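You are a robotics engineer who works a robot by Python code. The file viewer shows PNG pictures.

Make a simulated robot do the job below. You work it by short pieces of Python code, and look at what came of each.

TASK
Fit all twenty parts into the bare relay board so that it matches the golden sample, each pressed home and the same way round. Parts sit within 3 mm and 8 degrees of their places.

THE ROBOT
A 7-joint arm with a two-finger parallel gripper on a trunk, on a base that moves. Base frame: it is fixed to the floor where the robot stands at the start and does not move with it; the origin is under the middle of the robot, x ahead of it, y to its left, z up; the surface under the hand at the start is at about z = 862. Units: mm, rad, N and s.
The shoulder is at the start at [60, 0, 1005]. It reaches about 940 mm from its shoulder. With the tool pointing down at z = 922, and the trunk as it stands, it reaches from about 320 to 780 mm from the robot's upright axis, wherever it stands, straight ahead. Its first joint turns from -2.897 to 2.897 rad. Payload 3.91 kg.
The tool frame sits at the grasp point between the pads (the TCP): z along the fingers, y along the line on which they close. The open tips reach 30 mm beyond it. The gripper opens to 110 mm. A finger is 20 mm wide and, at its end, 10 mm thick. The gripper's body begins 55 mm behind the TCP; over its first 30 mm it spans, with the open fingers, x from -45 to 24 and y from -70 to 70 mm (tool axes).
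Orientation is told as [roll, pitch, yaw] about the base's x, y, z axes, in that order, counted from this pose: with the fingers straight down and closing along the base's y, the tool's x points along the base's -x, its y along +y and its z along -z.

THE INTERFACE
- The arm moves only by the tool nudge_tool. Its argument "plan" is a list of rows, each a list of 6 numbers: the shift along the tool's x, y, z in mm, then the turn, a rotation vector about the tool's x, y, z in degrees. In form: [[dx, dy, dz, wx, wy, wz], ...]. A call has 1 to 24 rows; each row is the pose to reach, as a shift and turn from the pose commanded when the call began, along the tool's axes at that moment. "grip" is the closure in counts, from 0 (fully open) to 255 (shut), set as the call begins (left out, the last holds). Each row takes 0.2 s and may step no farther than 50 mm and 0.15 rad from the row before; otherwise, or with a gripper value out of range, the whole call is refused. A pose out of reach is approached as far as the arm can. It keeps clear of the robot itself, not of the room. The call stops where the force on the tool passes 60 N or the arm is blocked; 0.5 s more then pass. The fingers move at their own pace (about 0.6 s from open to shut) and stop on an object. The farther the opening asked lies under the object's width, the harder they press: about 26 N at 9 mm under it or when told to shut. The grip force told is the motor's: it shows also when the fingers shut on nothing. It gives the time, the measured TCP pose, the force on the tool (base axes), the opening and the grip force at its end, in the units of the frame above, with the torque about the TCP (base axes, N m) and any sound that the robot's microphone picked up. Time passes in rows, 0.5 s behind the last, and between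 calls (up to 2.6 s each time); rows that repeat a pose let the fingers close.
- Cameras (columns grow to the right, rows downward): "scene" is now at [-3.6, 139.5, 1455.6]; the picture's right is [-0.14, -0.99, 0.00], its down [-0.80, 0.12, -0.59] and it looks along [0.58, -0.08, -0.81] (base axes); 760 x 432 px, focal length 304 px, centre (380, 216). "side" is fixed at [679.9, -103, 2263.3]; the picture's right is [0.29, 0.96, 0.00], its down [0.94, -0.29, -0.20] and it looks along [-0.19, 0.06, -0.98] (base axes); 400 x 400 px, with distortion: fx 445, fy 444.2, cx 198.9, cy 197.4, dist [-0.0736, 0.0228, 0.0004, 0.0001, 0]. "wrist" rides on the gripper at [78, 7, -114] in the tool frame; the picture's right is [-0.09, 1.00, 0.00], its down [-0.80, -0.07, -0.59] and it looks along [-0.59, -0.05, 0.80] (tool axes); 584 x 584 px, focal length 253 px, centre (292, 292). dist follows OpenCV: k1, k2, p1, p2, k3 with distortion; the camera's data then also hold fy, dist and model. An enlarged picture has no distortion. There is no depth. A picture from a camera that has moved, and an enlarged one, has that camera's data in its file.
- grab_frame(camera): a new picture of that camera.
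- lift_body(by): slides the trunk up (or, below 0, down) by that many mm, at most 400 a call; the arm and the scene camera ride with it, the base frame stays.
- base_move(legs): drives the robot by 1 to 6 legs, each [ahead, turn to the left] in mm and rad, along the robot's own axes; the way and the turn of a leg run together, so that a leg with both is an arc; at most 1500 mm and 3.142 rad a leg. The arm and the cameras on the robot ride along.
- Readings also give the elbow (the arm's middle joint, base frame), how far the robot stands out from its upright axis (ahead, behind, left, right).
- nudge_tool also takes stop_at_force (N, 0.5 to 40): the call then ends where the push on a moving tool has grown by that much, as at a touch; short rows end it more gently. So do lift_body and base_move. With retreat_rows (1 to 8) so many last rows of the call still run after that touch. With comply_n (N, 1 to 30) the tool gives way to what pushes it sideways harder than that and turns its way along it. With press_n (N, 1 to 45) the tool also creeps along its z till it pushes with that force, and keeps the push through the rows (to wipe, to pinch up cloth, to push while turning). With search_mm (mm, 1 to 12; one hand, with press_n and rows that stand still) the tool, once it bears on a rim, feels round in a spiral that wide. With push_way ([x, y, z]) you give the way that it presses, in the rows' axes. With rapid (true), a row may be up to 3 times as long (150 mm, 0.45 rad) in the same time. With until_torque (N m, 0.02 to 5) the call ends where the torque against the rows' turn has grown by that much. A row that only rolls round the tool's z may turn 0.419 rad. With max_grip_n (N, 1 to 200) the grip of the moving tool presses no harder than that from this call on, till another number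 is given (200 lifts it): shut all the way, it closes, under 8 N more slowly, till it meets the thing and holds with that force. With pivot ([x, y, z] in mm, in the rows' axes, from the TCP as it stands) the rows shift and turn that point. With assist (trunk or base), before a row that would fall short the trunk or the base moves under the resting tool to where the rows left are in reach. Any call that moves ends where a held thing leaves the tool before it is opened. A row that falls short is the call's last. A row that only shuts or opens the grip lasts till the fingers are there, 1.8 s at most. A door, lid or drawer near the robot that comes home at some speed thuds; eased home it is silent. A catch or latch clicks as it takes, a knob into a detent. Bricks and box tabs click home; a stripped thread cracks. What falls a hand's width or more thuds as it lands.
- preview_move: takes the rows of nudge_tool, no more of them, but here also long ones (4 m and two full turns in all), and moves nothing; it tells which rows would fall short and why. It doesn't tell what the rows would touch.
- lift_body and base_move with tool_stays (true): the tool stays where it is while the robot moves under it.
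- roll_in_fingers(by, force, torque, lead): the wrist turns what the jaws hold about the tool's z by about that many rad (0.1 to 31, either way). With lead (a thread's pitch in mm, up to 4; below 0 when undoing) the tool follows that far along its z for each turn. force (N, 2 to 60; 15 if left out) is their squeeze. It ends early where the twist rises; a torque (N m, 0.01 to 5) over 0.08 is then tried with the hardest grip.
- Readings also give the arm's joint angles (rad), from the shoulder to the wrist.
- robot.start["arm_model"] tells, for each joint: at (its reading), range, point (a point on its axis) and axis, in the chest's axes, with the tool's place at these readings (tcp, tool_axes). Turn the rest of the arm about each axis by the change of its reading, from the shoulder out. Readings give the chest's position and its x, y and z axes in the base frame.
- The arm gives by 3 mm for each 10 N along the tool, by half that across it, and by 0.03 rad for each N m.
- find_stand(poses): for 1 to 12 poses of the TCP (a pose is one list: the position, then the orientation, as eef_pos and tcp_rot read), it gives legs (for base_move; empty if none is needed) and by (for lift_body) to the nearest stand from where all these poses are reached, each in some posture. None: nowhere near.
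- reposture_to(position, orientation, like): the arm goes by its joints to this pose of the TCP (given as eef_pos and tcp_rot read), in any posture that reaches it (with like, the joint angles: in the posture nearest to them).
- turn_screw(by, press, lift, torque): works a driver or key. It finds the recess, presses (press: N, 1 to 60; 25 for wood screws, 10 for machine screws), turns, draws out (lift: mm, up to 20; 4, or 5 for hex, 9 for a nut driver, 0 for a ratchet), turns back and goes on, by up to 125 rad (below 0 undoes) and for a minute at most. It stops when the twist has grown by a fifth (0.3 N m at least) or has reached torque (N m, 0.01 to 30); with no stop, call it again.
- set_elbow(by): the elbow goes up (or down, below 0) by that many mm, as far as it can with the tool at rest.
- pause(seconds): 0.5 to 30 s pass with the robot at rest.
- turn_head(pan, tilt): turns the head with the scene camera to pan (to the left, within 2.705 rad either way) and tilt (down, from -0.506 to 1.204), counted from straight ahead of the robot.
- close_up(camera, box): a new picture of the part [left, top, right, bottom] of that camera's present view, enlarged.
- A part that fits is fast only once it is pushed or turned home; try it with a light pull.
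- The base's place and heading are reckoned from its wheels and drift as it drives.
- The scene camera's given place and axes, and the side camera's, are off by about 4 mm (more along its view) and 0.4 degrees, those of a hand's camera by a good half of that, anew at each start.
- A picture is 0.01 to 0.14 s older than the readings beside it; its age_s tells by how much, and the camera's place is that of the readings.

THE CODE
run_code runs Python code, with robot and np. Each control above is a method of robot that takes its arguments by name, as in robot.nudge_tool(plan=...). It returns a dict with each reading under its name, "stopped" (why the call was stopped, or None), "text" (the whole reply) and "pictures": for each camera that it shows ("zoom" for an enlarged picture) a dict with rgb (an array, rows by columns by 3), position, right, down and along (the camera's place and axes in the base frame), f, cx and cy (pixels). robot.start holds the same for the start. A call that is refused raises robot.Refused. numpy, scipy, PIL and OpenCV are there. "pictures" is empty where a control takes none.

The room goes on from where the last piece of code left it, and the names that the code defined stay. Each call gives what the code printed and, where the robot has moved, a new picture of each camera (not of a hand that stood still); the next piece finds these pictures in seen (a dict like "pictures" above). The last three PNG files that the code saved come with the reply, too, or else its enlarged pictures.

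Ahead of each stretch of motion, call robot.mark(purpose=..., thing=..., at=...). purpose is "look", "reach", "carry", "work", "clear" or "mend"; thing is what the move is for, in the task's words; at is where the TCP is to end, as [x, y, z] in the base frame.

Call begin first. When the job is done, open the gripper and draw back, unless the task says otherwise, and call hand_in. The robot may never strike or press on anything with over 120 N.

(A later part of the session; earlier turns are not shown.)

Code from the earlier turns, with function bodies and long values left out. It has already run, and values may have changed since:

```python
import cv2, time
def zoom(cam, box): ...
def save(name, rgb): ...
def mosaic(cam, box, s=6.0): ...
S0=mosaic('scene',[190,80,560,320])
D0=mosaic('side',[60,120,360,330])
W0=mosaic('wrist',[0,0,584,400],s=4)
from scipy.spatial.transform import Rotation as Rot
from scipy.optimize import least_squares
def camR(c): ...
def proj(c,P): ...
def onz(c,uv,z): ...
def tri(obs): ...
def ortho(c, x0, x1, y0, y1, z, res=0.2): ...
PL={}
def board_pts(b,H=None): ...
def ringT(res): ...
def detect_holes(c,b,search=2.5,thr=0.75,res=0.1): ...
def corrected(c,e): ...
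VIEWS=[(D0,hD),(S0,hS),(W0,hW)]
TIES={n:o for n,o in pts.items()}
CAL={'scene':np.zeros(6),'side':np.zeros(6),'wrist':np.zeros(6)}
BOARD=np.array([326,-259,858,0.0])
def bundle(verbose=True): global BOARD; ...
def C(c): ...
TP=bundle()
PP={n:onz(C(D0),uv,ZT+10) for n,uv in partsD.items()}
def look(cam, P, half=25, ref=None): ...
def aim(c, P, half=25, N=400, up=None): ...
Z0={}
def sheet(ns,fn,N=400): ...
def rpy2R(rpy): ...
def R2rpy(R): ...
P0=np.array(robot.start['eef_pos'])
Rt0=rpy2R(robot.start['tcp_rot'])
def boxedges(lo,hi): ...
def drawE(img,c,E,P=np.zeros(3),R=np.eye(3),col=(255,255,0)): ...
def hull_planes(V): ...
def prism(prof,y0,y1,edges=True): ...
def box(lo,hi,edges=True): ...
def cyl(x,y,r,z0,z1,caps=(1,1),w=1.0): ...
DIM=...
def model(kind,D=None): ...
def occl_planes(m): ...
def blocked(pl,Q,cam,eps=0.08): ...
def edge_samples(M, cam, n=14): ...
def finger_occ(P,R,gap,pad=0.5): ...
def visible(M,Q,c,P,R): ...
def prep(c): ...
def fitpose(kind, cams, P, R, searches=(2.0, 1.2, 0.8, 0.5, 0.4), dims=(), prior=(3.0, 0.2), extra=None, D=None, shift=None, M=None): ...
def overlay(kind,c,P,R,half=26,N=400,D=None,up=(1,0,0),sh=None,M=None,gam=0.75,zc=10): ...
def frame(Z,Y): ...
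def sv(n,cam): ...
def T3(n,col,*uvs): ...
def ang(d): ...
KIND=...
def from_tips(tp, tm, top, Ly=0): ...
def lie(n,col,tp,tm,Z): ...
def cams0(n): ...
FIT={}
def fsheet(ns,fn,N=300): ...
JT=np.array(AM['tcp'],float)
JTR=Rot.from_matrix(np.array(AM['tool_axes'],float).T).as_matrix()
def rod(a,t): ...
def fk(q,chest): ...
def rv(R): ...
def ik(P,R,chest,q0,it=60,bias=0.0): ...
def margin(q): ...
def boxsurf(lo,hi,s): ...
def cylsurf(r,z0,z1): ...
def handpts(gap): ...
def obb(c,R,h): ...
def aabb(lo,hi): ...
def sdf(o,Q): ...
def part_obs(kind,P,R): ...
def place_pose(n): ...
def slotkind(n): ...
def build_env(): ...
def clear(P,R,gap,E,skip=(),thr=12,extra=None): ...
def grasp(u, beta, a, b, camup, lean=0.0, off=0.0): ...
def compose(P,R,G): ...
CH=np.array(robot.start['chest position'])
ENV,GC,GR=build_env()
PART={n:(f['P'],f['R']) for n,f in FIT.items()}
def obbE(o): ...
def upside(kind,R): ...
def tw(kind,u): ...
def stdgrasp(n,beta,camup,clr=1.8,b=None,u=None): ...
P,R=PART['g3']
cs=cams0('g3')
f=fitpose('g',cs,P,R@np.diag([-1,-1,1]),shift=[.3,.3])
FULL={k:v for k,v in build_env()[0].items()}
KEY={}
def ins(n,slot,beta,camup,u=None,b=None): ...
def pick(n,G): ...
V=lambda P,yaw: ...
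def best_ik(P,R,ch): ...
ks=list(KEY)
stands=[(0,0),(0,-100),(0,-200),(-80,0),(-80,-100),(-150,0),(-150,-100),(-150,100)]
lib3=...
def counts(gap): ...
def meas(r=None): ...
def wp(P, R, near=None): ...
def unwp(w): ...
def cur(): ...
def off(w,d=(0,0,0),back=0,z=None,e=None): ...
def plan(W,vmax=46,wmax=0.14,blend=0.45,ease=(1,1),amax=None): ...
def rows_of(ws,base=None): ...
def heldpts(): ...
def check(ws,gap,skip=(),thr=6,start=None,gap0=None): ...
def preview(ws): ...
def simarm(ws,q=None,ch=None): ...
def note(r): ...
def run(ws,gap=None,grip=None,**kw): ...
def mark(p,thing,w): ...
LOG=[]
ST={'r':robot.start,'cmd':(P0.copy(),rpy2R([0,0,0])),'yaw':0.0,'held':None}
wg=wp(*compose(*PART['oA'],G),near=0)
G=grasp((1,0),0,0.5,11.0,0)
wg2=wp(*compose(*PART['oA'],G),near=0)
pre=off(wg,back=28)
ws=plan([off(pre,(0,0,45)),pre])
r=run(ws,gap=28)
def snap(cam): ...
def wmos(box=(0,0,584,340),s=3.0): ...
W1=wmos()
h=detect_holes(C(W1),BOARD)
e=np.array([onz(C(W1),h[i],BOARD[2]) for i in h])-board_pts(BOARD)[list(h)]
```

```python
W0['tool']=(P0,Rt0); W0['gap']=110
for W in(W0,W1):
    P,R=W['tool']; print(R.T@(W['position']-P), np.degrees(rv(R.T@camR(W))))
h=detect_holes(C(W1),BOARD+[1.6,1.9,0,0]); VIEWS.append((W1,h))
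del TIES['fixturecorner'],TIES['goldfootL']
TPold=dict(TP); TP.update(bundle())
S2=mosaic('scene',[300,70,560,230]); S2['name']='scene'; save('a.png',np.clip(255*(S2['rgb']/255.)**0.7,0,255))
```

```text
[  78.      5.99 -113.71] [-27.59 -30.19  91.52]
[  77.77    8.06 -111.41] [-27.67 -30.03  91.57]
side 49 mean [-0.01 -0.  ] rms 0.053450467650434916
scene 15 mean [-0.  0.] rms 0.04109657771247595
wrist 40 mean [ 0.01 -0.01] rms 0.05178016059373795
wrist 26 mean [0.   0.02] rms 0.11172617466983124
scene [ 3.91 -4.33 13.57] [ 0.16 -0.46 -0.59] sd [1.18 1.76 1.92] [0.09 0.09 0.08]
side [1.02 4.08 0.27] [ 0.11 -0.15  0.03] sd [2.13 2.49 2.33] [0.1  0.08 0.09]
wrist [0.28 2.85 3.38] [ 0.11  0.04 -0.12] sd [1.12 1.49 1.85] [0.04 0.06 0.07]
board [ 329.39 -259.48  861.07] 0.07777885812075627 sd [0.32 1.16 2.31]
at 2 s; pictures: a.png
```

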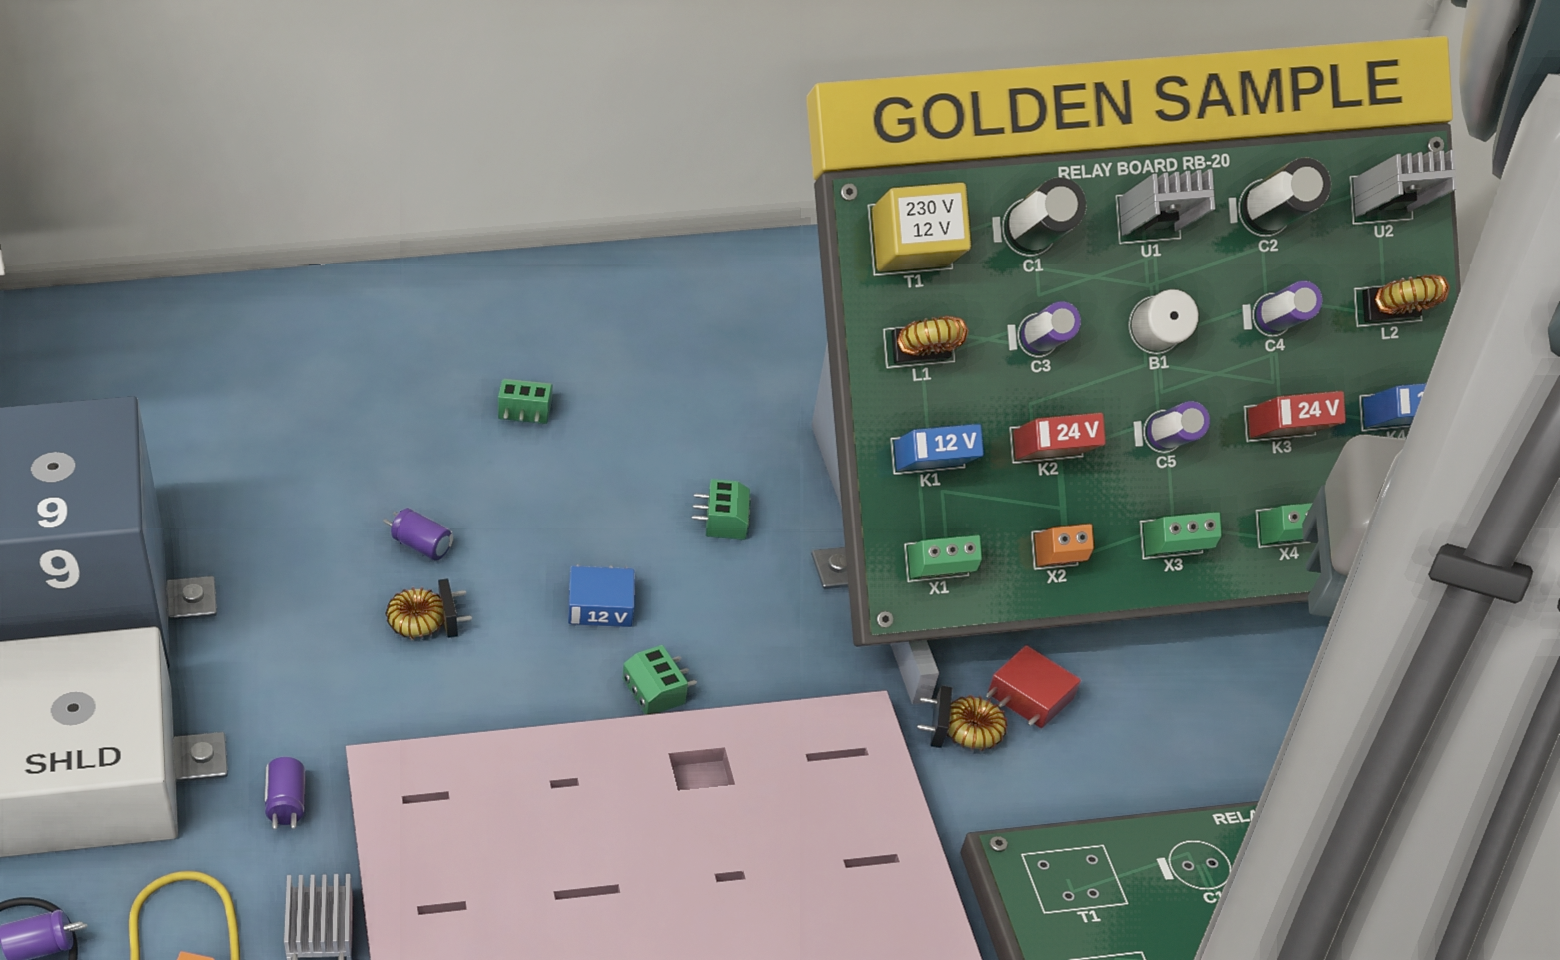

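```python
r=robot.grab_frame(camera='wrist'); print(r['text']); print([k for k in r]); c=r['pictures']['wrist']; print(c['position'],W1['position'],seen['wrist']['position'],ST['r']['pictures'].keys())
c0=ST['r']['pictures'].get('wrist'); 
if c0: print(c0['position'], meas()[1].T@(c0['position']-meas()[0]))
print(ST['r']['text'])
print(ST['cmd'][0], meas()[0], fk(np.array(ST['r']['joint angles']),np.array(ST['r']['chest position']))[0])
print(ST['cmd'][1].T@(c['position']-ST['cmd'][0]), np.degrees(rv(ST['cmd'][1].T@camR(c))))
```

```text
taken
['stopped', 'text', 'taken', 'pictures']
[ 349.6 -247.6 1031.6] [ 349.6 -247.6 1031.6] [ 349.6 -247.6 1031.6] dict_keys([])
clock: 2.5
eef_pos: [425.7, -281.6, 924.0]
tcp_rot: [-0.004, -0.047, -0.318]
force: [0.3, -0.6, -0.6]
wrist_torque: [0.02, 0.02, 0.03]
finger_gap: 28.8
grasp_force: 0.0
joint angles: [0.415, 0.391, -0.298, 1.967, 0.183, 0.763, -0.503]
elbow: [217.5, -83.3, 1343.1]
joints allow a turn about the tool's z of: [4.363, -3.665]
trunk travel left (down, up): [-450.0, 160.0]
robot x, y, heading: [0.0, -1.5, 0.0]
stands out: [476.0, 250.0, 258.0, 341.0]
chest position: [1.0, -0.5, 1004.3]
chest axes: [[1.0, 0.0, -0.0001], [0.0, 1.0, 0.0], [0.0001, 0.0, 1.0]]
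head pan, tilt: [-0.145, 0.946]
[ 426.19 -282.31  922.88] [ 425.7 -281.6  924. ] [ 426.47 -281.63  921.55]
[  78.27    8.48 -112.66] [-27.59 -29.97  91.43]
at 2 s; pictures: none, as the robot has not moved
```

```python
MP=JTR.T@(W0['position']-(JT+CH)); MR=JTR.T@camR(W0); print(MP)
def toolpose(c): R=camR(c)@MR.T; return c['position']-R@MP,R
for W in(W0,W1): W['tool']=toolpose(W); print(W['tool'][0],np.degrees(R2rpy(W['tool'][1])))
def pnp(c,h,b,freef=False):
    idx=list(h); uv=np.array([h[i] for i in idx]); B=board_pts(b)[idx]
    def f(p):
        cc=corrected(c,p[:6]); 
        if freef: cc['f']=c['f']*(1+p[6])
        return ((proj(cc,B)-uv)*np.linalg.norm(B-cc['position'],axis=1)[:,None]/c['f']).ravel()
    s=least_squares(f,np.zeros(7 if freef else 6)); sd=np.sqrt(np.diag(np.linalg.pinv(s.jac.T@s.jac)))*np.sqrt(np.mean(s.fun**2))
    return s.x,np.sqrt(np.mean(s.fun**2)),sd
b=[324,-257,865,0]
for c,h in VIEWS:
    for ff in(0,1):
        x,rms,sd=pnp(c,h,b,ff); print(c['name'],'dpos(base)',camR(c)@x[:3],'dpos(cam)',x[:3],'rot(cam)',np.degrees(x[3:6]),x[6:]*100,'rms %.3f'%rms,'sd',sd[:3],np.degrees(sd[3:6]),sd[6:]*100)
```

```text
[  78.49    6.89 -114.41]
[ 412.5  -10.9 1099.8] [ 0.   -0.01 -0.01]
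[ 426.94 -280.35  920.95] [ -0.02  -2.65 -18.22]
side dpos(base) [5.45 0.22 0.85] dpos(cam) [ 1.81  4.87 -1.86] rot(cam) [ 0.38 -0.16  0.14] [] rms 0.032 sd [0.53 0.55 0.17] [0.02 0.02 0.  ] []
side dpos(base) [ -7.52   0.39 -38.84] dpos(cam) [-1.82  0.58 39.52] rot(cam) [ 0.22 -0.01  0.14] [-2.99] rms 0.030 sd [ 1.01  1.19 10.34] [0.05 0.04 0.  ] [0.75]
scene dpos(base) [ 6.71 -2.64 -4.5 ] dpos(cam) [ 1.65 -3.06  7.76] rot(cam) [ 0.1  -0.4  -0.54] [] rms 0.020 sd [0.18 0.22 0.13] [0.02 0.01 0.01] []
scene dpos(base) [ 6.   -2.17 -3.65] dpos(cam) [ 1.29 -2.93  6.62] rot(cam) [ 0.11 -0.36 -0.54] [0.21] rms 0.020 sd [0.79 0.36 2.41] [0.03 0.07 0.01] [0.43]
wrist dpos(base) [-0.48  2.54  2.49] dpos(cam) [ 2.48  0.92 -2.42] rot(cam) [ 0.15 -0.05 -0.09] [] rms 0.028 sd [0.03 0.04 0.04] [0.01 0.   0.  ] []
wrist dpos(base) [-0.53  2.56  2.49] dpos(cam) [ 2.5   0.88 -2.45] rot(cam) [ 0.14 -0.06 -0.09] [0.02] rms 0.028 sd [0.05 0.12 0.1 ] [0.01 0.01 0.01] [0.05]
wrist dpos(base) [-1.1   1.68  3.08] dpos(cam) [ 1.12  0.64 -3.45] rot(cam) [ 0.07 -0.16 -0.19] [] rms 0.014 sd [0.01 0.02 0.02] [0.01 0.   0.  ] []
wrist dpos(base) [-1.05  1.67  3.04] dpos(cam) [ 1.12  0.66 -3.38] rot(cam) [ 0.08 -0.16 -0.19] [-0.04] rms 0.013 sd [0.01 0.02 0.03] [0.01 0.   0.  ] [0.02]
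at 2 s; pictures: none, as the robot has not moved
```

```python
from scipy import ndimage as ndi
def setpose(c,pos,R): d=dict(c); d['position']=np.array(pos,float); d['right'],d['down'],d['along']=R.T; return d
def cal_from(c,cc):
    R=camR(c); return np.r_[R.T@(cc['position']-c['position']),rv(R.T@camR(cc))]
BOARD=np.array([324.5,-258,864.5,0.0])
FIX={}
for nm,(c,h) in zip(('D0','S0','W0','W1'),VIEWS): FIX[nm]=corrected(c,pnp(c,h,BOARD)[0])
def slots(c,z,res=0.2):
    o=ortho(c,220,495,-104,120,z,res).astype(np.float32); g=o[...,0]; pink=(o[...,0]>o[...,1]*1.12)&(o[...,0]>o[...,2]*1.08)
    bg=cv2.morphologyEx(g,cv2.MORPH_CLOSE,np.ones((41,41),np.uint8)); m=g<bg*0.68; L,n=ndi.label(m); out=[]
    for i,sl in enumerate(ndi.find_objects(L)):
        hh=(sl[0].stop-sl[0].start)*res; ww=(sl[1].stop-sl[1].start)*res; mm=L==i+1
        if 2.5<hh<6 and 9<ww<32 and mm.sum()*res*res>0.7*hh*ww and pink[ndi.binary_dilation(mm,iterations=12)&~ndi.binary_dilation(mm,iterations=6)].mean()>0.97:
            r,cc=ndi.center_of_mass(mm); out.append((495-(r+.5)*res,120-(cc+.5)*res,hh,ww))
    return np.array(out)
SL={nm:slots(FIX[nm],860.5) for nm in('D0','S0','W0')}
print({k:len(v) for k,v in SL.items()}); print(SL['S0'])
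ties=[]
for s in SL['S0']:
    o=[('S0',proj(FIX['S0'],[s[0],s[1],860.5]))]
    for nm in('D0','W0'):
        d=np.linalg.norm(SL[nm][:,:2]-s[:2],axis=1)
        if d.min()<4: o.append((nm,proj(FIX[nm],np.r_[SL[nm][d.argmin(),:2],860.5])))
    if len(o)>1: ties.append(o)
nsl=len(ties); idn={id(S0):'S0',id(D0):'D0',id(W0):'W0'}
ties+= [[(idn[id(c)],np.array(uv)) for c,uv in o] for o in TIES.values()]
T0=np.array([tri([(FIX[n],uv) for n,uv in o])[0] for o in ties]); nms=['D0','S0','W0']
def f(p):
    cs={n:corrected(FIX[n],p[6*i:6*i+6]) for i,n in enumerate(nms)}; T=p[19:].reshape(-1,3); r=[]
    for n,(c,h) in zip(nms,VIEWS):
        idx=list(h); B=board_pts(BOARD)[idx]; r.append(((proj(cs[n],B)-np.array([h[i] for i in idx]))*np.linalg.norm(B-cs[n]['position'],axis=1)[:,None]/c['f']).ravel()/0.06)
    for j,(t,o) in enumerate(zip(T,ties)):
        for n,uv in o: r.append((proj(cs[n],t)-uv)*np.linalg.norm(t-cs[n]['position'])/cs[n]['f']/(0.1 if j<nsl else 0.35))
    r.append((T[:nsl,2]-p[18])/0.05); return np.concatenate(r)
s=least_squares(f,np.r_[np.zeros(18),860.5,T0.ravel()],loss='soft_l1',x_scale='jac'); print('foam z',s.x[18],'rms',np.sqrt(np.mean(s.fun**2)))
for i,n in enumerate(nms): FIX[n]=corrected(FIX[n],s.x[6*i:6*i+6]); print(n,s.x[6*i:6*i+3],np.degrees(s.x[6*i+3:6*i+6]))
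T=s.x[19:].reshape(-1,3); FSL=T[:nsl]; TP.update(dict(zip(TIES,T[nsl:]))); print(TP)
CAL['side']=cal_from(D0,FIX['D0']); CAL['scene']=cal_from(S0,FIX['S0'])
for n,c,nm in(('side',D0,'D0'),('scene',S0,'S0'),('w0',W0,'W0'),('w1',W1,'W1')):
    e=cal_from(c,FIX[nm]); print(n,camR(c)@e[:3],e[:3],np.degrees(e[3:]))
```

```text
{'D0': 10, 'S0': 18, 'W0': 15}
[[469.77  96.08   4.4   19.4 ]
 [469.75  38.12   4.4   11.8 ]
 [469.76 -77.82   4.4   26.4 ]
 [413.77  96.11   4.4   19.4 ]
 [413.76  38.12   4.4   26.2 ]
 [413.77 -19.87   4.4   11.8 ]
 [413.76 -77.86   4.4   22.4 ]
 [357.78  96.09   4.4   22.4 ]
 [357.78  38.14   4.4   14.2 ]
 [357.78 -19.89   4.4   11.8 ]
 [357.78 -77.9    4.4   11.8 ]
 [301.8  -19.91   4.6   16.4 ]
 [301.79  96.04   4.4   26.4 ]
 [301.8   38.1    4.4   20.4 ]
 [301.8  -77.89   4.4   19.4 ]
 [245.83  96.06   4.4   12.  ]
 [245.83  38.06   4.4   20.4 ]
 [245.84 -77.89   4.4   26.2 ]]
foam z 860.0177772181155 rms 0.4769715668334234
D0 [-0.68 -0.67 -0.27] [-0.03  0.03 -0.01]
S0 [-0.31  0.24  0.15] [ 0.02  0.03 -0.01]
W0 [0.01 0.04 0.04] [ 0.01 -0.    0.  ]
{'foamFL': array([502.28, 125.78, 859.49]), 'foamFR': array([ 501.62, -108.07,  860.4 ]), 'foamNL': array([214.31, 126.14, 860.04]), 'boardscrewFL': array([ 411.99, -128.98,  865.79]), 'boardscrewFR': array([ 412.  , -387.11,  865.69]), 'T1hole': array([ 400.03, -143.93,  864.33]), 'K1hole': array([ 301.94, -143.07,  864.49]), 'tab': array([501.29, 177.42, 850.15]), 'goldscrewNL': array([ 518.95, -106.99,  887.02]), 'goldscrewNR': array([ 519.03, -365.14,  887.1 ]), 'goldscrewFR': array([ 655.47, -365.03, 1001.7 ]), 'goldfootL': array([ 503.35, -127.21,  858.01]), 'fixturecorner': array([555.38, 198.93, 884.1 ]), 'meascorner': array([651.03, 199.75, 930.47]), 'signcorner': array([691.17, 249.46, 969.61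])}
side [ 5.17 -1.25  0.75] [ 0.32  5.05 -1.8 ] [ 0.36 -0.13  0.13]
scene [ 7.15 -3.32 -5.26] [ 2.25 -3.05  8.69] [ 0.11 -0.37 -0.55]
w0 [0.08 1.54 1.97] [ 1.54  1.13 -1.62] [ 0.15 -0.06 -0.08]
w1 [-0.6   0.68  2.58] [ 0.4   0.99 -2.52] [ 0.07 -0.16 -0.19]
at 2 s; pictures: none, as the robot has not moved
```

```python
CAL['wrist']=np.r_[1.0,1.0,-2.0,np.radians([0.11,-0.11,-0.13])]
Wz=zoom('wrist',[235,215,365,345]); Wz=dict(Wz); Wz['name']='wrist'; Wz['tool']=toolpose(Wz)
ims=[]; FV=[]
for W,gap in((W0,110),(Wz,28.8)):
    P,R=W['tool']
    for s_ in(-1,1):
        v=aim(C(W),P+R@[0,s_*(gap/2+3),20],22,500); im=np.clip(255*(v['rgb']/255.)**0.55,0,255).astype(np.uint8); FV.append((v,P,R))
        y0,y1=sorted((s_*gap/2,s_*(gap/2+10))); drawE(im,v,boxedges((-10,y0,0),(10,y1,30)),P,R); ims.append(im)
save('a.png',np.hstack(ims))
```

```text
at 2 s; pictures: a.png
```

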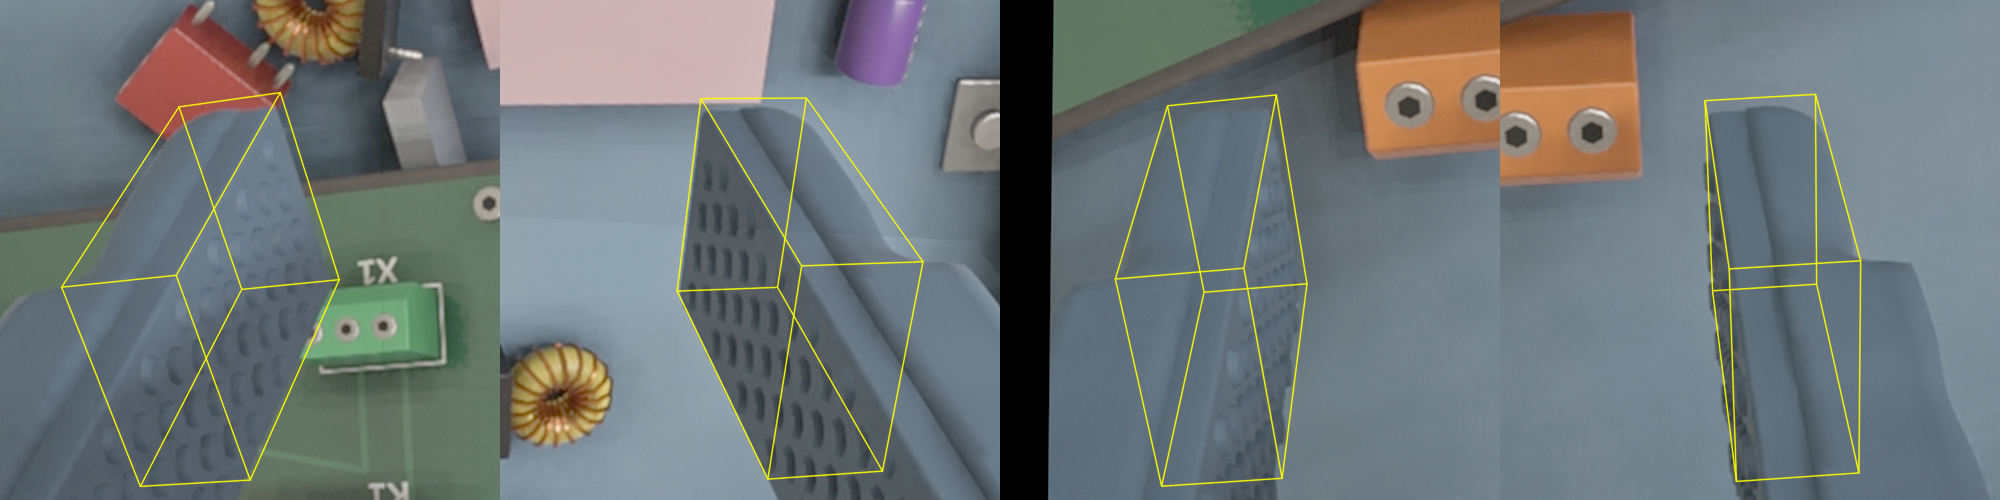

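```python
def truetool(cc):
    e=CAL['wrist']; mr=MR@Rot.from_rotvec(e[3:]).as_matrix(); mp=MP+MR@e[:3]; R=camR(cc)@mr.T; return cc['position']-R@mp,R
def shifted(c,ref,cref):
    # camera c taken at the same rest as ref, whose corrected pose is cref
    return setpose(c,cref['position'],camR(cref))
def cams0(n):
    L=[]
    for cam,nm in(('side','D0'),('scene','S0'),('wrist','W0')):
        c=Z0[n][cam]
        if c is None or (n,cam) in(('g3','wrist'),): continue
        c=aim(shifted(c,None,FIX[nm]),PP[n],34,400 if cam=='wrist' else 260,up=(1,0,0)); c['occ']=finger_occ(*truetool(FIX['W0']),110); c['name']=cam; L.append(c)
    if n in('oA','rA','LB'):
        z=look('wrist',PP[n],25,W1); c=aim(shifted(z,None,FIX['W1']),PP[n],30,450,up=(1,0,0)); c['occ']=finger_occ(*truetool(FIX['W1']),28.8); c['name']='wrist'; L.append(c)
    return L
for n in KIND:
    cs=cams0(n); P,R=PART[n]; FIT[n]=f=fitpose(KIND[n],cs,P+[1.5,0.8,1],R,searches=(1.5,1,0.6,0.4),shift=[0.25]*len(cs)); PART[n]=(f['P'],f['R'])
    print(n,f['P'],'Z',f['R'][:,2],'Y',f['R'][:,1],f['med'],np.abs(f['sh']).max().round(2))
ENV,GC,GR=build_env()
for n,(P,R) in PART.items(): ENV[n]=part_obs(KIND[n],P,R)
def servo(w,T):
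    # command that puts the true tool (now at T) on waypoint w
    P,R=unwp(w); Pc,Rc=ST['cmd']; dR=Rc@T[1].T; R2=dR@R
    tip=w[:3]+(Pc+30*Rc[:,2])-(T[0]+30*T[1][:,2]); return wp(tip-30*R2[:,2],R2,near=w[5])
T=truetool(FIX['W1']); print(wp(*T),cur())
G=grasp((1,0),0,0.5,11.3,1); wg=wp(*compose(*PART['oA'],G),near=0); print(wg,clear(*unwp(wg),28,ENV,thr=8),servo(wg,T))
```

```text
g1 [528.16 -20.27 854.81] Z [-0.27  0.96 -0.01] Y [-0.96 -0.27 -0.01] [0.08, 0.07, 0.1] 0.13
g2 [629.54 -56.81 854.86] Z [-0.25 -0.97  0.01] Y [ 0.97 -0.25 -0.01] [0.11, 0.12, 0.1] 0.1
g3 [710.06  19.83 854.94] Z [ 0.96 -0.28  0.03] Y [ 0.28  0.96 -0.01] [0.12, 0.09] 0.12
bA [591.79   0.68 854.59] Z [-0.98  0.2  -0.02] Y [ 0.2   0.98 -0.02] [0.12, 0.16, 0.07] 0.19
bB [335.19 232.83 857.95] Z [-0.99 -0.12  0.05] Y [-0.12  0.99 -0.  ] [0.19, 0.12, 0.09] 0.22
rA [ 492.94 -164.91  854.5 ] Z [ 0.6  -0.8   0.02] Y [-0.8 -0.6  0. ] [0.14, 0.13, 0.09, 0.13] 0.18
rB [413.45 456.21 854.27] Z [ 0.11  0.99 -0.02] Y [ 0.99 -0.11  0.01] [0.17, 0.15] 0.15
LA [581.12  70.72 855.12] Z [-0.04  1.   -0.05] Y [1.   0.04 0.  ] [0.17, 0.07, 0.08] 0.1
LB [ 489.41 -127.17  855.39] Z [-0.34 -0.94 -0.04] Y [ 0.94 -0.34 -0.01] [0.15, 0.12, 0.07, 0.1] 0.18
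pA [637.41  88.15 855.81] Z [-0.7  -0.72  0.  ] Y [ 0.68 -0.67 -0.3 ] [0.2, 0.14, 0.18] 0.13
pB [472.21 154.41 855.34] Z [ 0.99 -0.12  0.04] Y [0.12 0.99 0.01] [0.13, 0.14, 0.13] 0.21
pC [424.3  242.79 858.47] Z [-0.09  0.99 -0.1 ] Y [ 0.53 -0.03 -0.85] [0.21, 0.14, 0.11] 0.17
kB [345.17 150.83 859.28] Z [ 0.92 -0.4  -0.  ] Y [-0.09 -0.19 -0.98] [0.14, 0.1, 0.09] 0.21
kA [246.16 -19.8  860.63] Z [-0.02  0.01  1.  ] Y [ 0.11  0.99 -0.  ] [0.18, 0.12] 0.12
UA [402.1  146.08 855.56] Z [ 0.99 -0.11  0.02] Y [-0.11 -0.99  0.01] [0.16, 0.13, 0.1] 0.08
UB [250.27 148.61 860.05] Z [-0.2   0.88  0.43] Y [ 0.01 -0.44  0.9 ] [0.08, 0.12] 0.05
oA [ 431.56 -282.59  855.99] Z [-0.05  0.01  1.  ] Y [-0.31 -0.95 -0.  ] [0.1, 0.08, 0.07, 0.07] 0.3
oB [397.48 200.87 856.68] Z [-0.38 -0.93  0.  ] Y [ 0.01 -0.   -1.  ] [0.08, 0.09, 0.08] 0.1
bz [334.06 309.87 854.49] Z [-0.02  0.01  1.  ] Y [-0.15  0.99 -0.01] [0.08, 0.08] 0.02
[ 427.73 -281.41  891.44   -0.1    -2.68  -18.2 ] [ 427.53 -282.85  892.91   -0.17   -2.77  -18.36]
[ 430.53 -282.28  867.25    0.11   -2.91  -18.18] {'fing/board': 2.2, 'fing/oA': 5.5} [ 430.34 -283.72  868.72    0.03   -2.99  -18.33]
at 2 s; pictures: 133_zoom.png, 134_zoom.png, 135_zoom.png
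```

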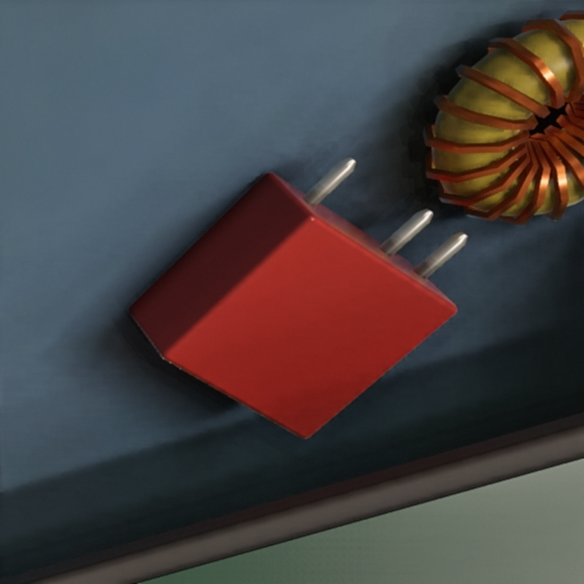

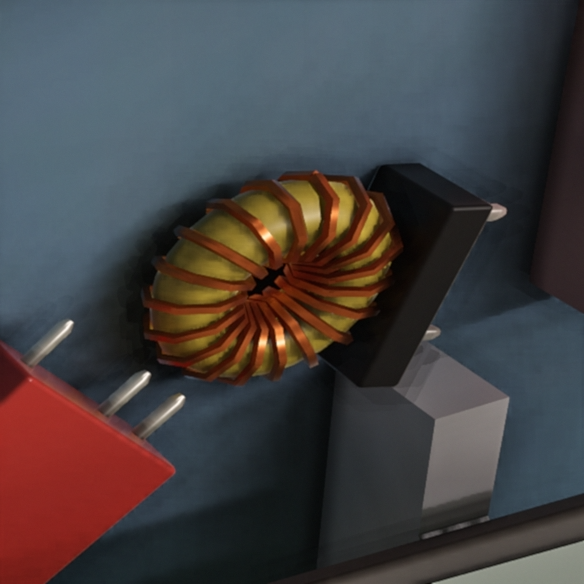

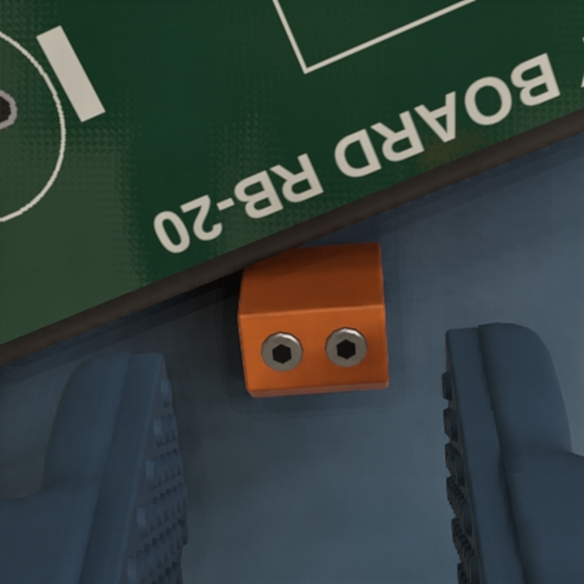

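```python
wc=servo(off(wg,(0,0,-0.5)),T)
ws=plan([off(wc,back=14),wc],vmax=12); print(len(ws))
r=run(ws)
def hold(n=1,**kw): return run([cur()]*n,**kw)
r=hold(1,grip=255)
def wlook(P,half=25):
    ref=snap('wrist'); z=look('wrist',P,half,ref); z['tool']=toolpose(z); return z
z=wlook(PART['oA'][0]+[0,0,10],28); print(wp(*truetool(C(z))))
```

```text
5
t 3.8 tip [ 430.1  -283.45  868.63] rpy [ -0.23  -2.69 -18.22] F [0.0, -0.4, 0.2] gap 28.8 gf 0.0 | err [-0.05  0.34  0.42] [-0.15  0.37  0.1 ] | None ["joints allow a turn about the tool's z of: [4.363, -3.665]"]
t 4.3 tip [ 430.21 -283.46  868.55] rpy [ -0.06  -3.27 -18.16] F [-0.1, 0.3, 1.0] gap 16.4 gf 26.0 | err [-0.25  0.34  0.32] [-0.17 -0.23  0.16] | None ['mean force: [-0.07, 0.1, -0.18]', "joints allow a turn about the tool's z of: [4.363, -3.665]"]
[ 429.6  -283.87  868.19   -0.04   -3.13  -18.11]
at 4 s; pictures: scene, wrist, side, 139_zoom.png
```

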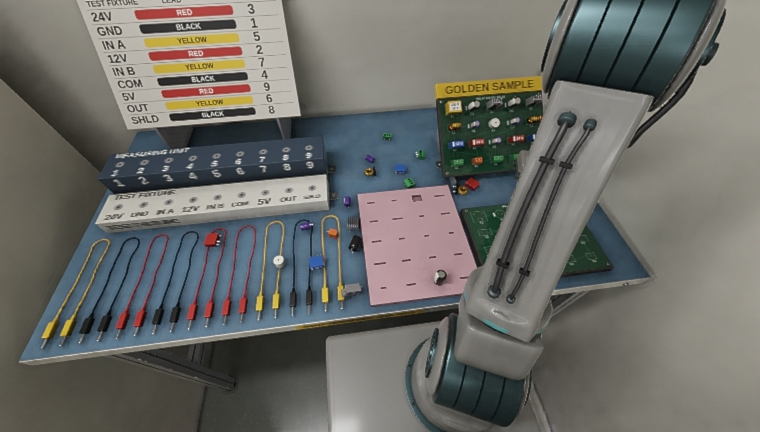

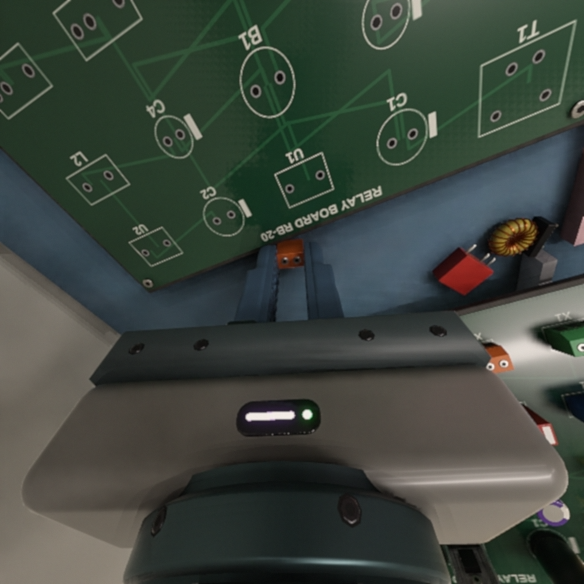

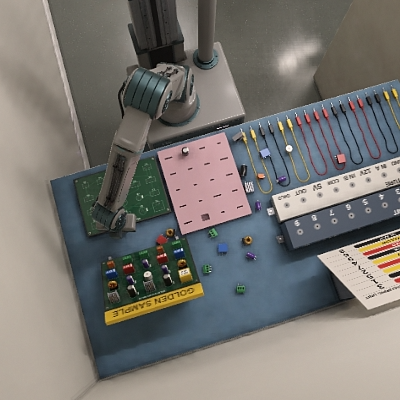

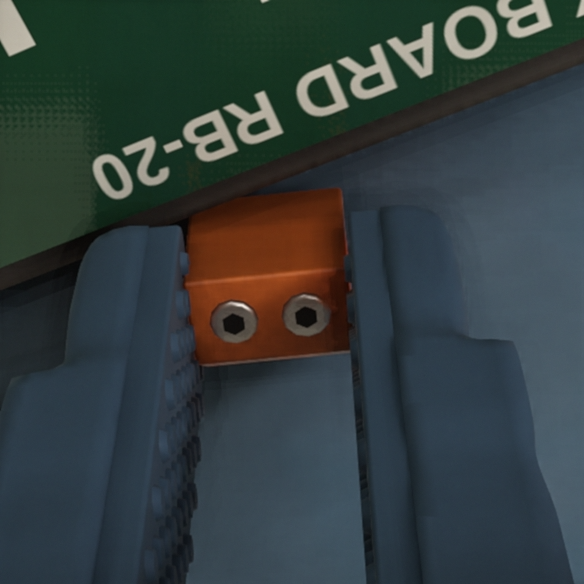

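```python
WV=[]
def wtrue(box=(0,0,584,330),s=3.0,verbose=True,thr=0.75):
    m=mosaic('wrist',list(box),s); m['name']='wrist'; c=C(m); h=detect_holes(c,BOARD,search=3.0,thr=thr); cc=c
    for it in range(2):
        if len(h)<3: break
        idx=list(h); uv=np.array([h[i] for i in idx]); B=board_pts(BOARD)[idx]
        def f(p):
            k=corrected(c,p); return np.r_[((proj(k,B)-uv)*np.linalg.norm(B-k['position'],axis=1)[:,None]/c['f']).ravel()/0.04,p[:3]/1.0,p[3:]/0.0025]
        s_=least_squares(f,np.zeros(6),loss='soft_l1',x_scale=[1,1,1,.005,.005,.005]); cc=corrected(c,s_.x); rms=np.sqrt(np.mean(s_.fun[:-6]**2))*0.04
        if it==0: h=detect_holes(cc,BOARD,search=0.8,thr=thr)
    T=truetool(cc); Tg=truetool(c)
    if len(h)>=8: WV.append(dict(nom={k:m[k] for k in('position','right','down','along')},true={k:cc[k] for k in('position','right','down','along')},n=len(h),cmd=ST['cmd'],q=ST['r']['joint angles']))
    if verbose: print('holes',len(h),'rms %.3f'%rms if len(h)>=3 else '','true tip',wp(*T,near=ST['yaw']),'true-given',(wp(*T,near=ST['yaw'])-wp(*Tg,near=ST['yaw'])),'true-cmd',wp(*T,near=ST['yaw'])-cur())
    ST['T']=T; ST['wc']=cc; return cc
def zoomat(cam,P,half=25,true=None):
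    # enlarged picture of P, with its corrected pose
    ref=snap(cam); z=look(cam,P,half,ref)
    if z is None: return None
    c=C(z) if true is None else setpose(z,true['position'],camR(true)); c['name']=cam; return c
def fitnow(n,P,R,cams=('wrist',),half=26,show='a.png',shift=None,prior=(2.0,0.1),extra=None,searches=(1.6,1.0,0.6,0.4,0.3),dims=(),N=450):
    T=ST['T']; cs=[]; ctr=P+R@[0,0,DIM[KIND[n]].get('h',30)/2-3]
    for cam in cams:
        z=zoomat(cam,ctr,half+8,ST['wc'] if cam=='wrist' else None)
        if z is None: continue
        c=aim(z,ctr,half+6,560 if cam=='wrist' else 260); c['name']=cam; c['occ']=finger_occ(*T,ST['r']['finger_gap']); cs.append(c)
    f=fitpose(KIND[n],cs,P,R,searches=searches,prior=prior,shift=shift or [1e-3 if c['name']=='wrist' else 0.5 for c in cs],extra=extra,dims=dims)
    print(n,'P',f['P'],'dP',f['P']-P,'dR',np.degrees(rv(f['R']@R.T)),'med',f['med'],f['n'],'sd',f['sd'],'sh',f['sh'][1:].ravel(),{k:round(f['D'][k],2) for k in dims})
    if show: save(show,np.hstack([overlay(KIND[n],c,f['P'],f['R'],half=half,N=N,up=None,sh=s,D=f['D'],zc=DIM[KIND[n]].get('h',30)/2-3) for c,s in zip(cs,f['sh'])]))
    f['cams']=cs; return f
def inhand(P,R):
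    T=ST['T']; return T[1].T@(P-T[0]),T[1].T@R
wtrue()
f=fitnow('oA',*PART['oA'],half=18)
ST['held']=('oA',*inhand(f['P'],f['R'])); print(ST['held'][1],ST['held'][2]); ENV.pop('oA')
def insertw(slot,h,yaw,flip=False,dxy=(0,0)):
    # waypoint that holds the part's bottom h above its place
    P,R=place_pose(slot); R=R@np.diag([-1,-1,1]) if flip else R; n,Ph,Rh=ST['held']; Rt=R@Rh.T
    return wp(P+[dxy[0],dxy[1],h]-Rt@Ph,Rt,near=yaw)
w1=insertw('X5',13,-180); c0=cur()
ws=plan([off(c0,(2,0,50)),off(w1,(0,0,30)),w1]); print(w1,len(ws),check(ws,17),simarm(ws)); print(preview(ws))
```

```text
holes 24 rms 0.021 true tip [ 430.72 -282.59  867.88   -0.04   -3.22  -18.22] true-given [ 1.12  1.28 -0.32  0.   -0.09 -0.1 ] true-cmd [ 0.38  1.14 -0.35 -0.07 -0.22  0.11]
oA P [ 431.28 -283.12  857.53] dP [-0.28 -0.53  1.54] dR [-1.43  0.5   0.53] med [0.04] [56] sd [0.29 0.38 0.48 4.12 0.21 2.31] sh [] {}
[-0.12 -0.33 40.37] [[ 1.   -0.01 -0.01]
 [-0.01 -1.    0.02]
 [-0.01 -0.02 -1.  ]]
[ 257.18 -362.09  887.88    1.34   -0.32 -180.65] 24 {'held/board': (0.0, 0)} ((0.45, 23, 4), array([ 0.26,  0.45, -0.97,  2.12,  0.51,  0.8 ,  1.62]))
every row is in reach
at 4 s; pictures: scene, wrist, side, a.png
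```

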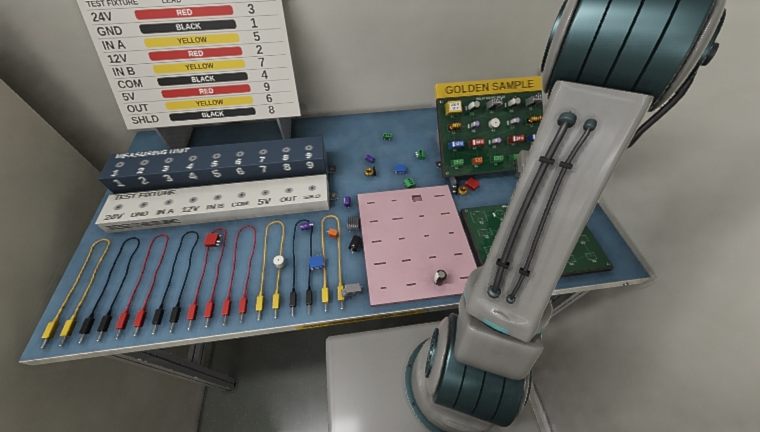

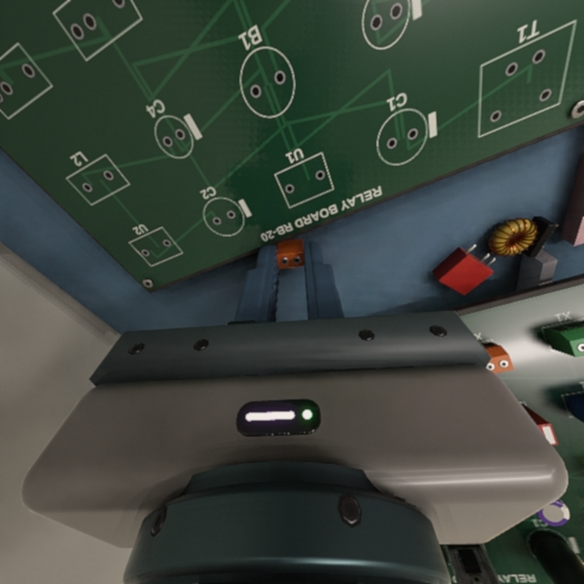

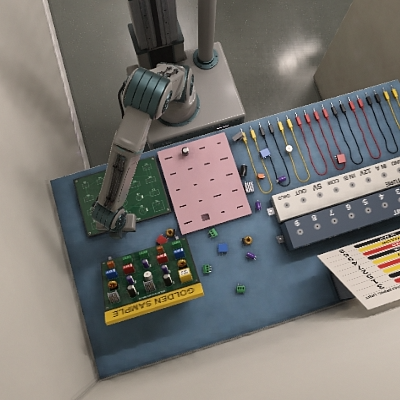

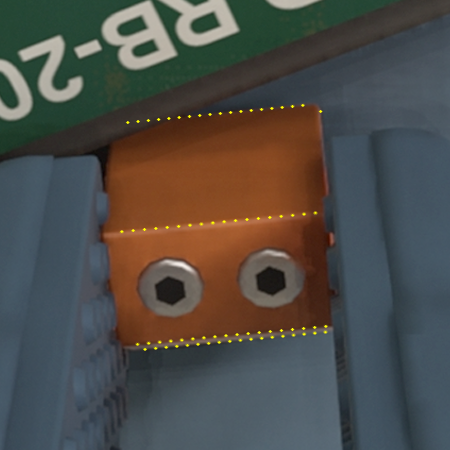

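```python
ST['held']=('oA',np.array([-0.2,0,41.6]),np.diag([1.,-1,-1]))
w1=insertw('X5',13,-180); c0=cur()
ws=plan([off(c0,(3,0,50)),off(w1,(0,0,30)),w1])
mark('carry','orange terminal block',insertw('X5',0,-180))
r=run(ws); print(r['joint angles'],r['elbow'])
wtrue()
def heldworld():
    T=ST['T']; n,Ph,Rh=ST['held']; return T[0]+T[1]@Ph,T[1]@Rh
def gripcon(axis=None):
    T=ST['T']; n,Ph,Rh=ST['held']; kind=KIND[n]; ty=T[1][:,1]; tip=T[0]+30*T[1][:,2]
    def ex(P,R,D):
        zc=17 if kind=='L' else np.clip((tip-P)@R[:,2]+4,0,D.get('h',30)); r=[((P+R[:,2]*zc-T[0])@ty)/0.2, (R[:,2]@ty)/(0.008 if kind!='L' else 0.06)]
        if kind not in'pkB':
            k=0 if abs(Rh[1,1])>0.7 else 1; r.append((R[:,k]@ty)/(0.008 if kind!='L' else 0.06))
        return r
    return ex
f=fitnow('oA',*heldworld(),cams=('wrist','scene','side'),half=20,extra=gripcon(),prior=(0.7,0.03))
```

```text
t 9.5 tip [ 254.91 -362.    889.2 ] rpy [   0.     -0.17 -179.68] F [-0.1, 0.2, 0.5] gap 16.4 gf 26.7 | err [-2.2  0.   0.1] [-0.    0.17  0.32] | None ["joints allow a turn about the tool's z of: [1.92, -6.109]"]
[0.286, 0.456, -0.949, 2.103, 0.506, 0.829, 1.593] [229.5, -81.1, 1337.9]
holes 0  true tip [ 254.12 -362.16  887.58   -0.01   -0.14 -179.65] true-given [0. 0. 0. 0. 0. 0.] true-cmd [-3.08 -0.16 -1.52 -0.01 -0.14  0.35]
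oA P [ 253.77 -361.97  876.53] dP [-0.12  0.18  0.54] dR [ 0.42 -1.27  0.64] med [0.04, 0.19, 0.09] [55, 10, 25] sd [0.19 0.15 0.34 0.39 0.26 0.31] sh [ 0.14  0.05 -0.49 -0.75] {}
at 10 s; pictures: scene, wrist, side, a.png
```

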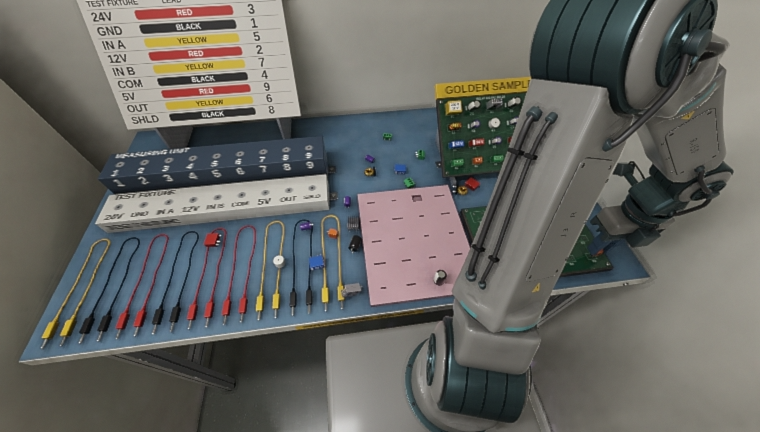

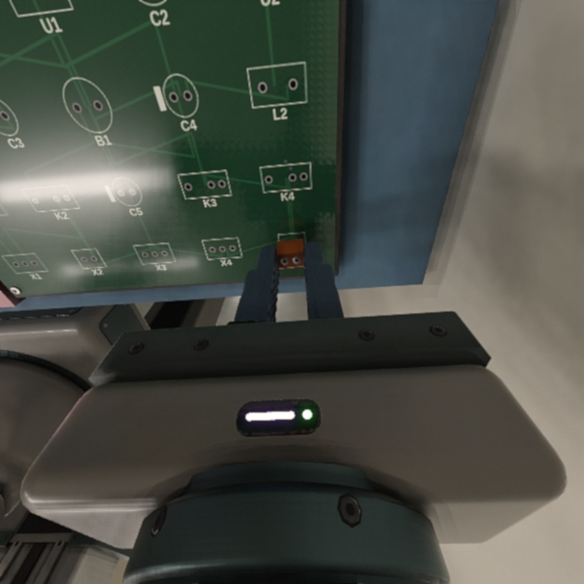

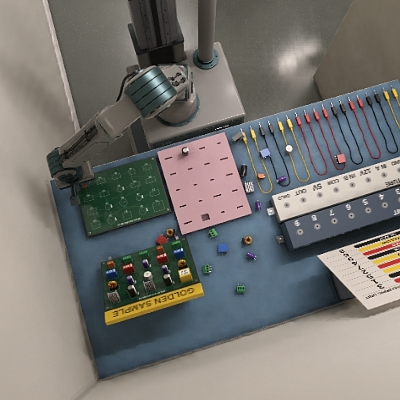

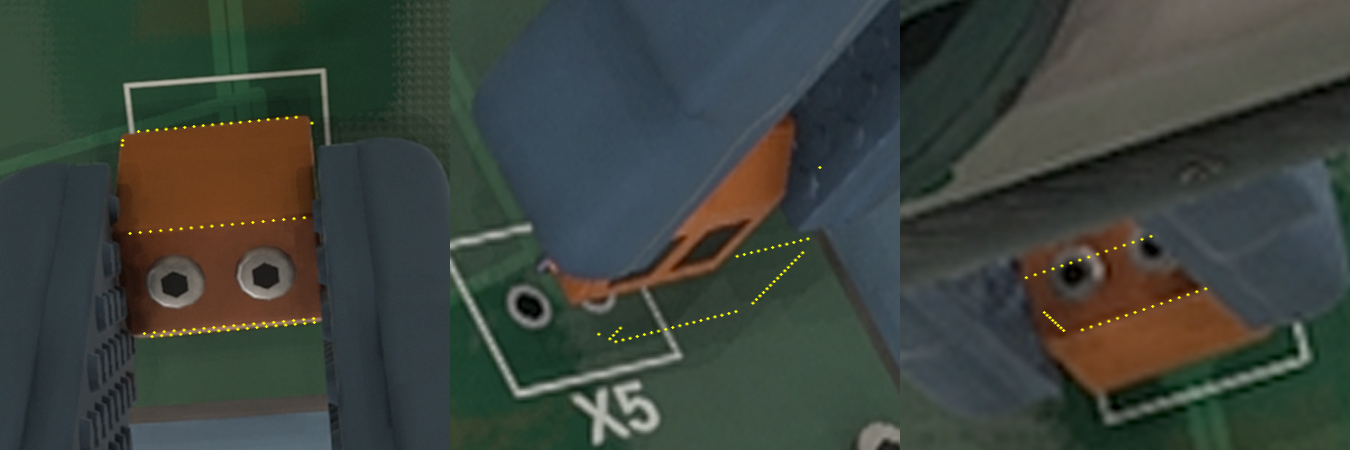

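```python
def coarse(c,rng_=9,res=0.3):
    x0,x1,y0,y1=BOARD[0]-100,BOARD[0]+100,BOARD[1]-140,BOARD[1]+140
    o=ortho(c,x0,x1,y0,y1,BOARD[2],res)[...,0].astype(np.float32); T=ringT(res); Rm=cv2.matchTemplate(o+np.random.rand(*o.shape).astype(np.float32),T,cv2.TM_CCOEFF_NORMED); Rm=np.clip(Rm-0.5,0,1)
    Rm=cv2.GaussianBlur(Rm,(0,0),1.5); n=int(rng_/res); S=np.zeros((2*n+1,2*n+1)); hh=T.shape[0]/2
    for P in board_pts(BOARD):
        r=int(round((x1-P[0])/res-hh)); k=int(round((y1-P[1])/res-hh)); S+=Rm[r-n:r+n+1,k-n:k+n+1]
    i,j=np.unravel_index(S.argmax(),S.shape); return np.array([-(i-n)*res,-(j-n)*res,0,0]),S.max()
def wtrue(box=(0,0,584,330),s=3.0,verbose=True,thr=0.75):
    m=mosaic('wrist',list(box),s); m['name']='wrist'; c=C(m); d,_=coarse(c); h=detect_holes(c,BOARD+d,search=1.6,thr=thr); cc=c
    for it in range(2):
        if len(h)<3: break
        idx=list(h); uv=np.array([h[i] for i in idx]); B=board_pts(BOARD)[idx]
        def f(p):
            k=corrected(c,p); return np.r_[((proj(k,B)-uv)*np.linalg.norm(B-k['position'],axis=1)[:,None]/c['f']).ravel()/0.04,p[:3]/1.5,p[3:]/0.003]
        s_=least_squares(f,np.r_[-camR(c).T@d[:3],0,0,0],loss='soft_l1',x_scale=[1,1,1,.005,.005,.005]); cc=corrected(c,s_.x); rms=np.sqrt(np.mean(s_.fun[:-6]**2))*0.04
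        if it==0: h=detect_holes(cc,BOARD,search=0.8,thr=thr)
    T=truetool(cc); Tg=truetool(c)
    if len(h)>=8 and not(WV and np.allclose(WV[-1]['nom']['position'],m['position'])): WV.append(dict(nom={k:m[k] for k in('position','right','down','along')},true={k:cc[k] for k in('position','right','down','along')},n=len(h),cmd=ST['cmd'],q=ST['r']['joint angles']))
    if verbose: print('holes',len(h),'rms %.3f'%rms if len(h)>=3 else '','true tip',wp(*T,near=ST['yaw']),'true-given',(wp(*T,near=ST['yaw'])-wp(*Tg,near=ST['yaw'])),'true-cmd',wp(*T,near=ST['yaw'])-cur())
    ST['T']=T; ST['wc']=cc; return cc
cc=wtrue()
ks=('position','right','down','along')
WV[:0]=[dict(nom={k:W[k] for k in ks},true={k:FIX[n][k] for k in ks},n=30,cmd=None,q=q) for W,n,q in((W0,'W0',robot.start['joint angles']),(W1,'W1',LOG[0]['joint angles']))]
for v in WV:
    e=cal_from(v['nom'],v['true']); print(camR(v['nom'])@e[:3],np.degrees(camR(v['nom'])@e[3:]),'| cam',e[:3],np.degrees(e[3:]))
f=fitnow('oA',*heldworld(),cams=('wrist','scene','side'),half=20,extra=gripcon(),prior=(0.7,0.03))
```

```text
holes 23 rms 0.012 true tip [ 259.41 -361.81  887.88   -0.06   -0.16 -179.78] true-given [ 5.29  0.34  0.29 -0.05 -0.02 -0.12] true-cmd [ 2.21  0.19 -1.22 -0.06 -0.16  0.22]
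[0.08 1.54 1.97] [-0.08  0.16  0.03] | cam [ 1.54  1.13 -1.62] [ 0.15 -0.06 -0.08]
[-0.6   0.68  2.58] [-0.19  0.16  0.04] | cam [ 0.4   0.99 -2.52] [ 0.07 -0.16 -0.19]
[0.9  2.61 1.73] [-0.14  0.08 -0.07] | cam [ 2.75  0.94 -1.46] [ 0.02 -0.17 -0.04]
[ 5.63 -0.98  2.46] [ 0.2  -0.1  -0.09] | cam [ 0.51 -3.1  -5.37] [ 0.09 -0.22 -0.06]
oA P [ 259.1  -361.57  876.89] dP [-0.07  0.23  0.61] dR [ 0.46 -1.32  0.66] med [0.03, 0.06, 0.05] [55, 30, 30] sd [0.17 0.13 0.31 0.36 0.22 0.27] sh [ 0.61  0.06  0.36 -0.09] {}
at 10 s; pictures: a.png
```

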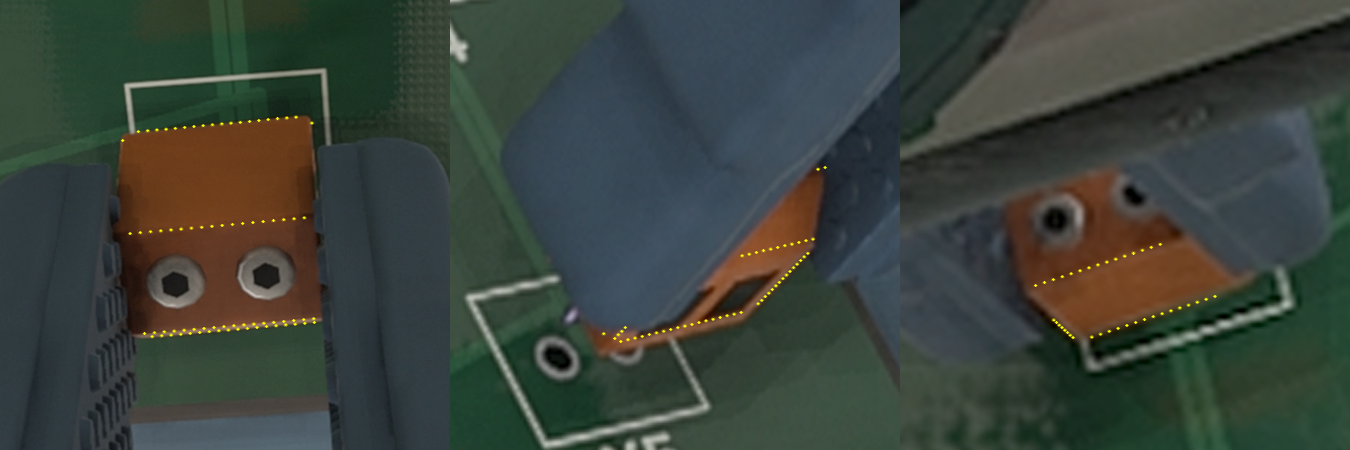

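```python
ST['held']=('oA',*inhand(f['P'],f['R'])); print(ST['held'][1:])
wa=servo(insertw('X5',9.5,-180),ST['T']); wb=servo(insertw('X5',-1.0,-180),ST['T']); print(wa,wb,cur())
mark('work','orange terminal block',wb)
ws=[wa]+[wa+(wb-wa)*t for t in np.linspace(0,1,8)]
r=run(ws,stop_at_force=7)
wtrue(); print('part',heldworld()[0]-place_pose('X5')[0])
```

```text
(array([-0.28, -0.23, 40.99]), array([[ 1.  , -0.01, -0.02],
       [-0.01, -1.  ,  0.01],
       [-0.02, -0.01, -1.  ]]))
[ 255.32 -362.34  886.2     0.52   -1.16 -180.89] [ 255.32 -362.34  875.7     0.52   -1.16 -180.89] [ 257.2 -362.   889.1    0.     0.  -180. ]
t 11.6 tip [ 255.1  -362.14  882.51] rpy [   0.29   -1.15 -181.01] F [0.3, 1.4, -1.6] gap 16.4 gf 25.9 | err [-0.23  0.08  6.8 ] [ 0.23 -0.02 -0.12] | stopped in row 8: the force on the tool changed by as much as was asked; the commanded pose now lies on the row's line, as far along as the tool got ["joints allow a turn about the tool's z of: [1.92, -6.109]", "stopped in row 8: the force on the tool changed by as much as was asked; the commanded pose now lies on the row's line, as far along as the tool got"]
holes 23 rms 0.013 true tip [ 258.21 -362.55  880.75    0.47   -1.27 -181.03] true-given [ 4.6  -0.66 -0.81 -0.02 -0.11 -0.01] true-cmd [ 3.11 -0.41 -1.75  0.18 -0.13 -0.02]
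part [ 0.69 -0.4   5.27]
at 12 s; pictures: scene, wrist, side, 189_zoom.png, 190_zoom.png, 191_zoom.png
```

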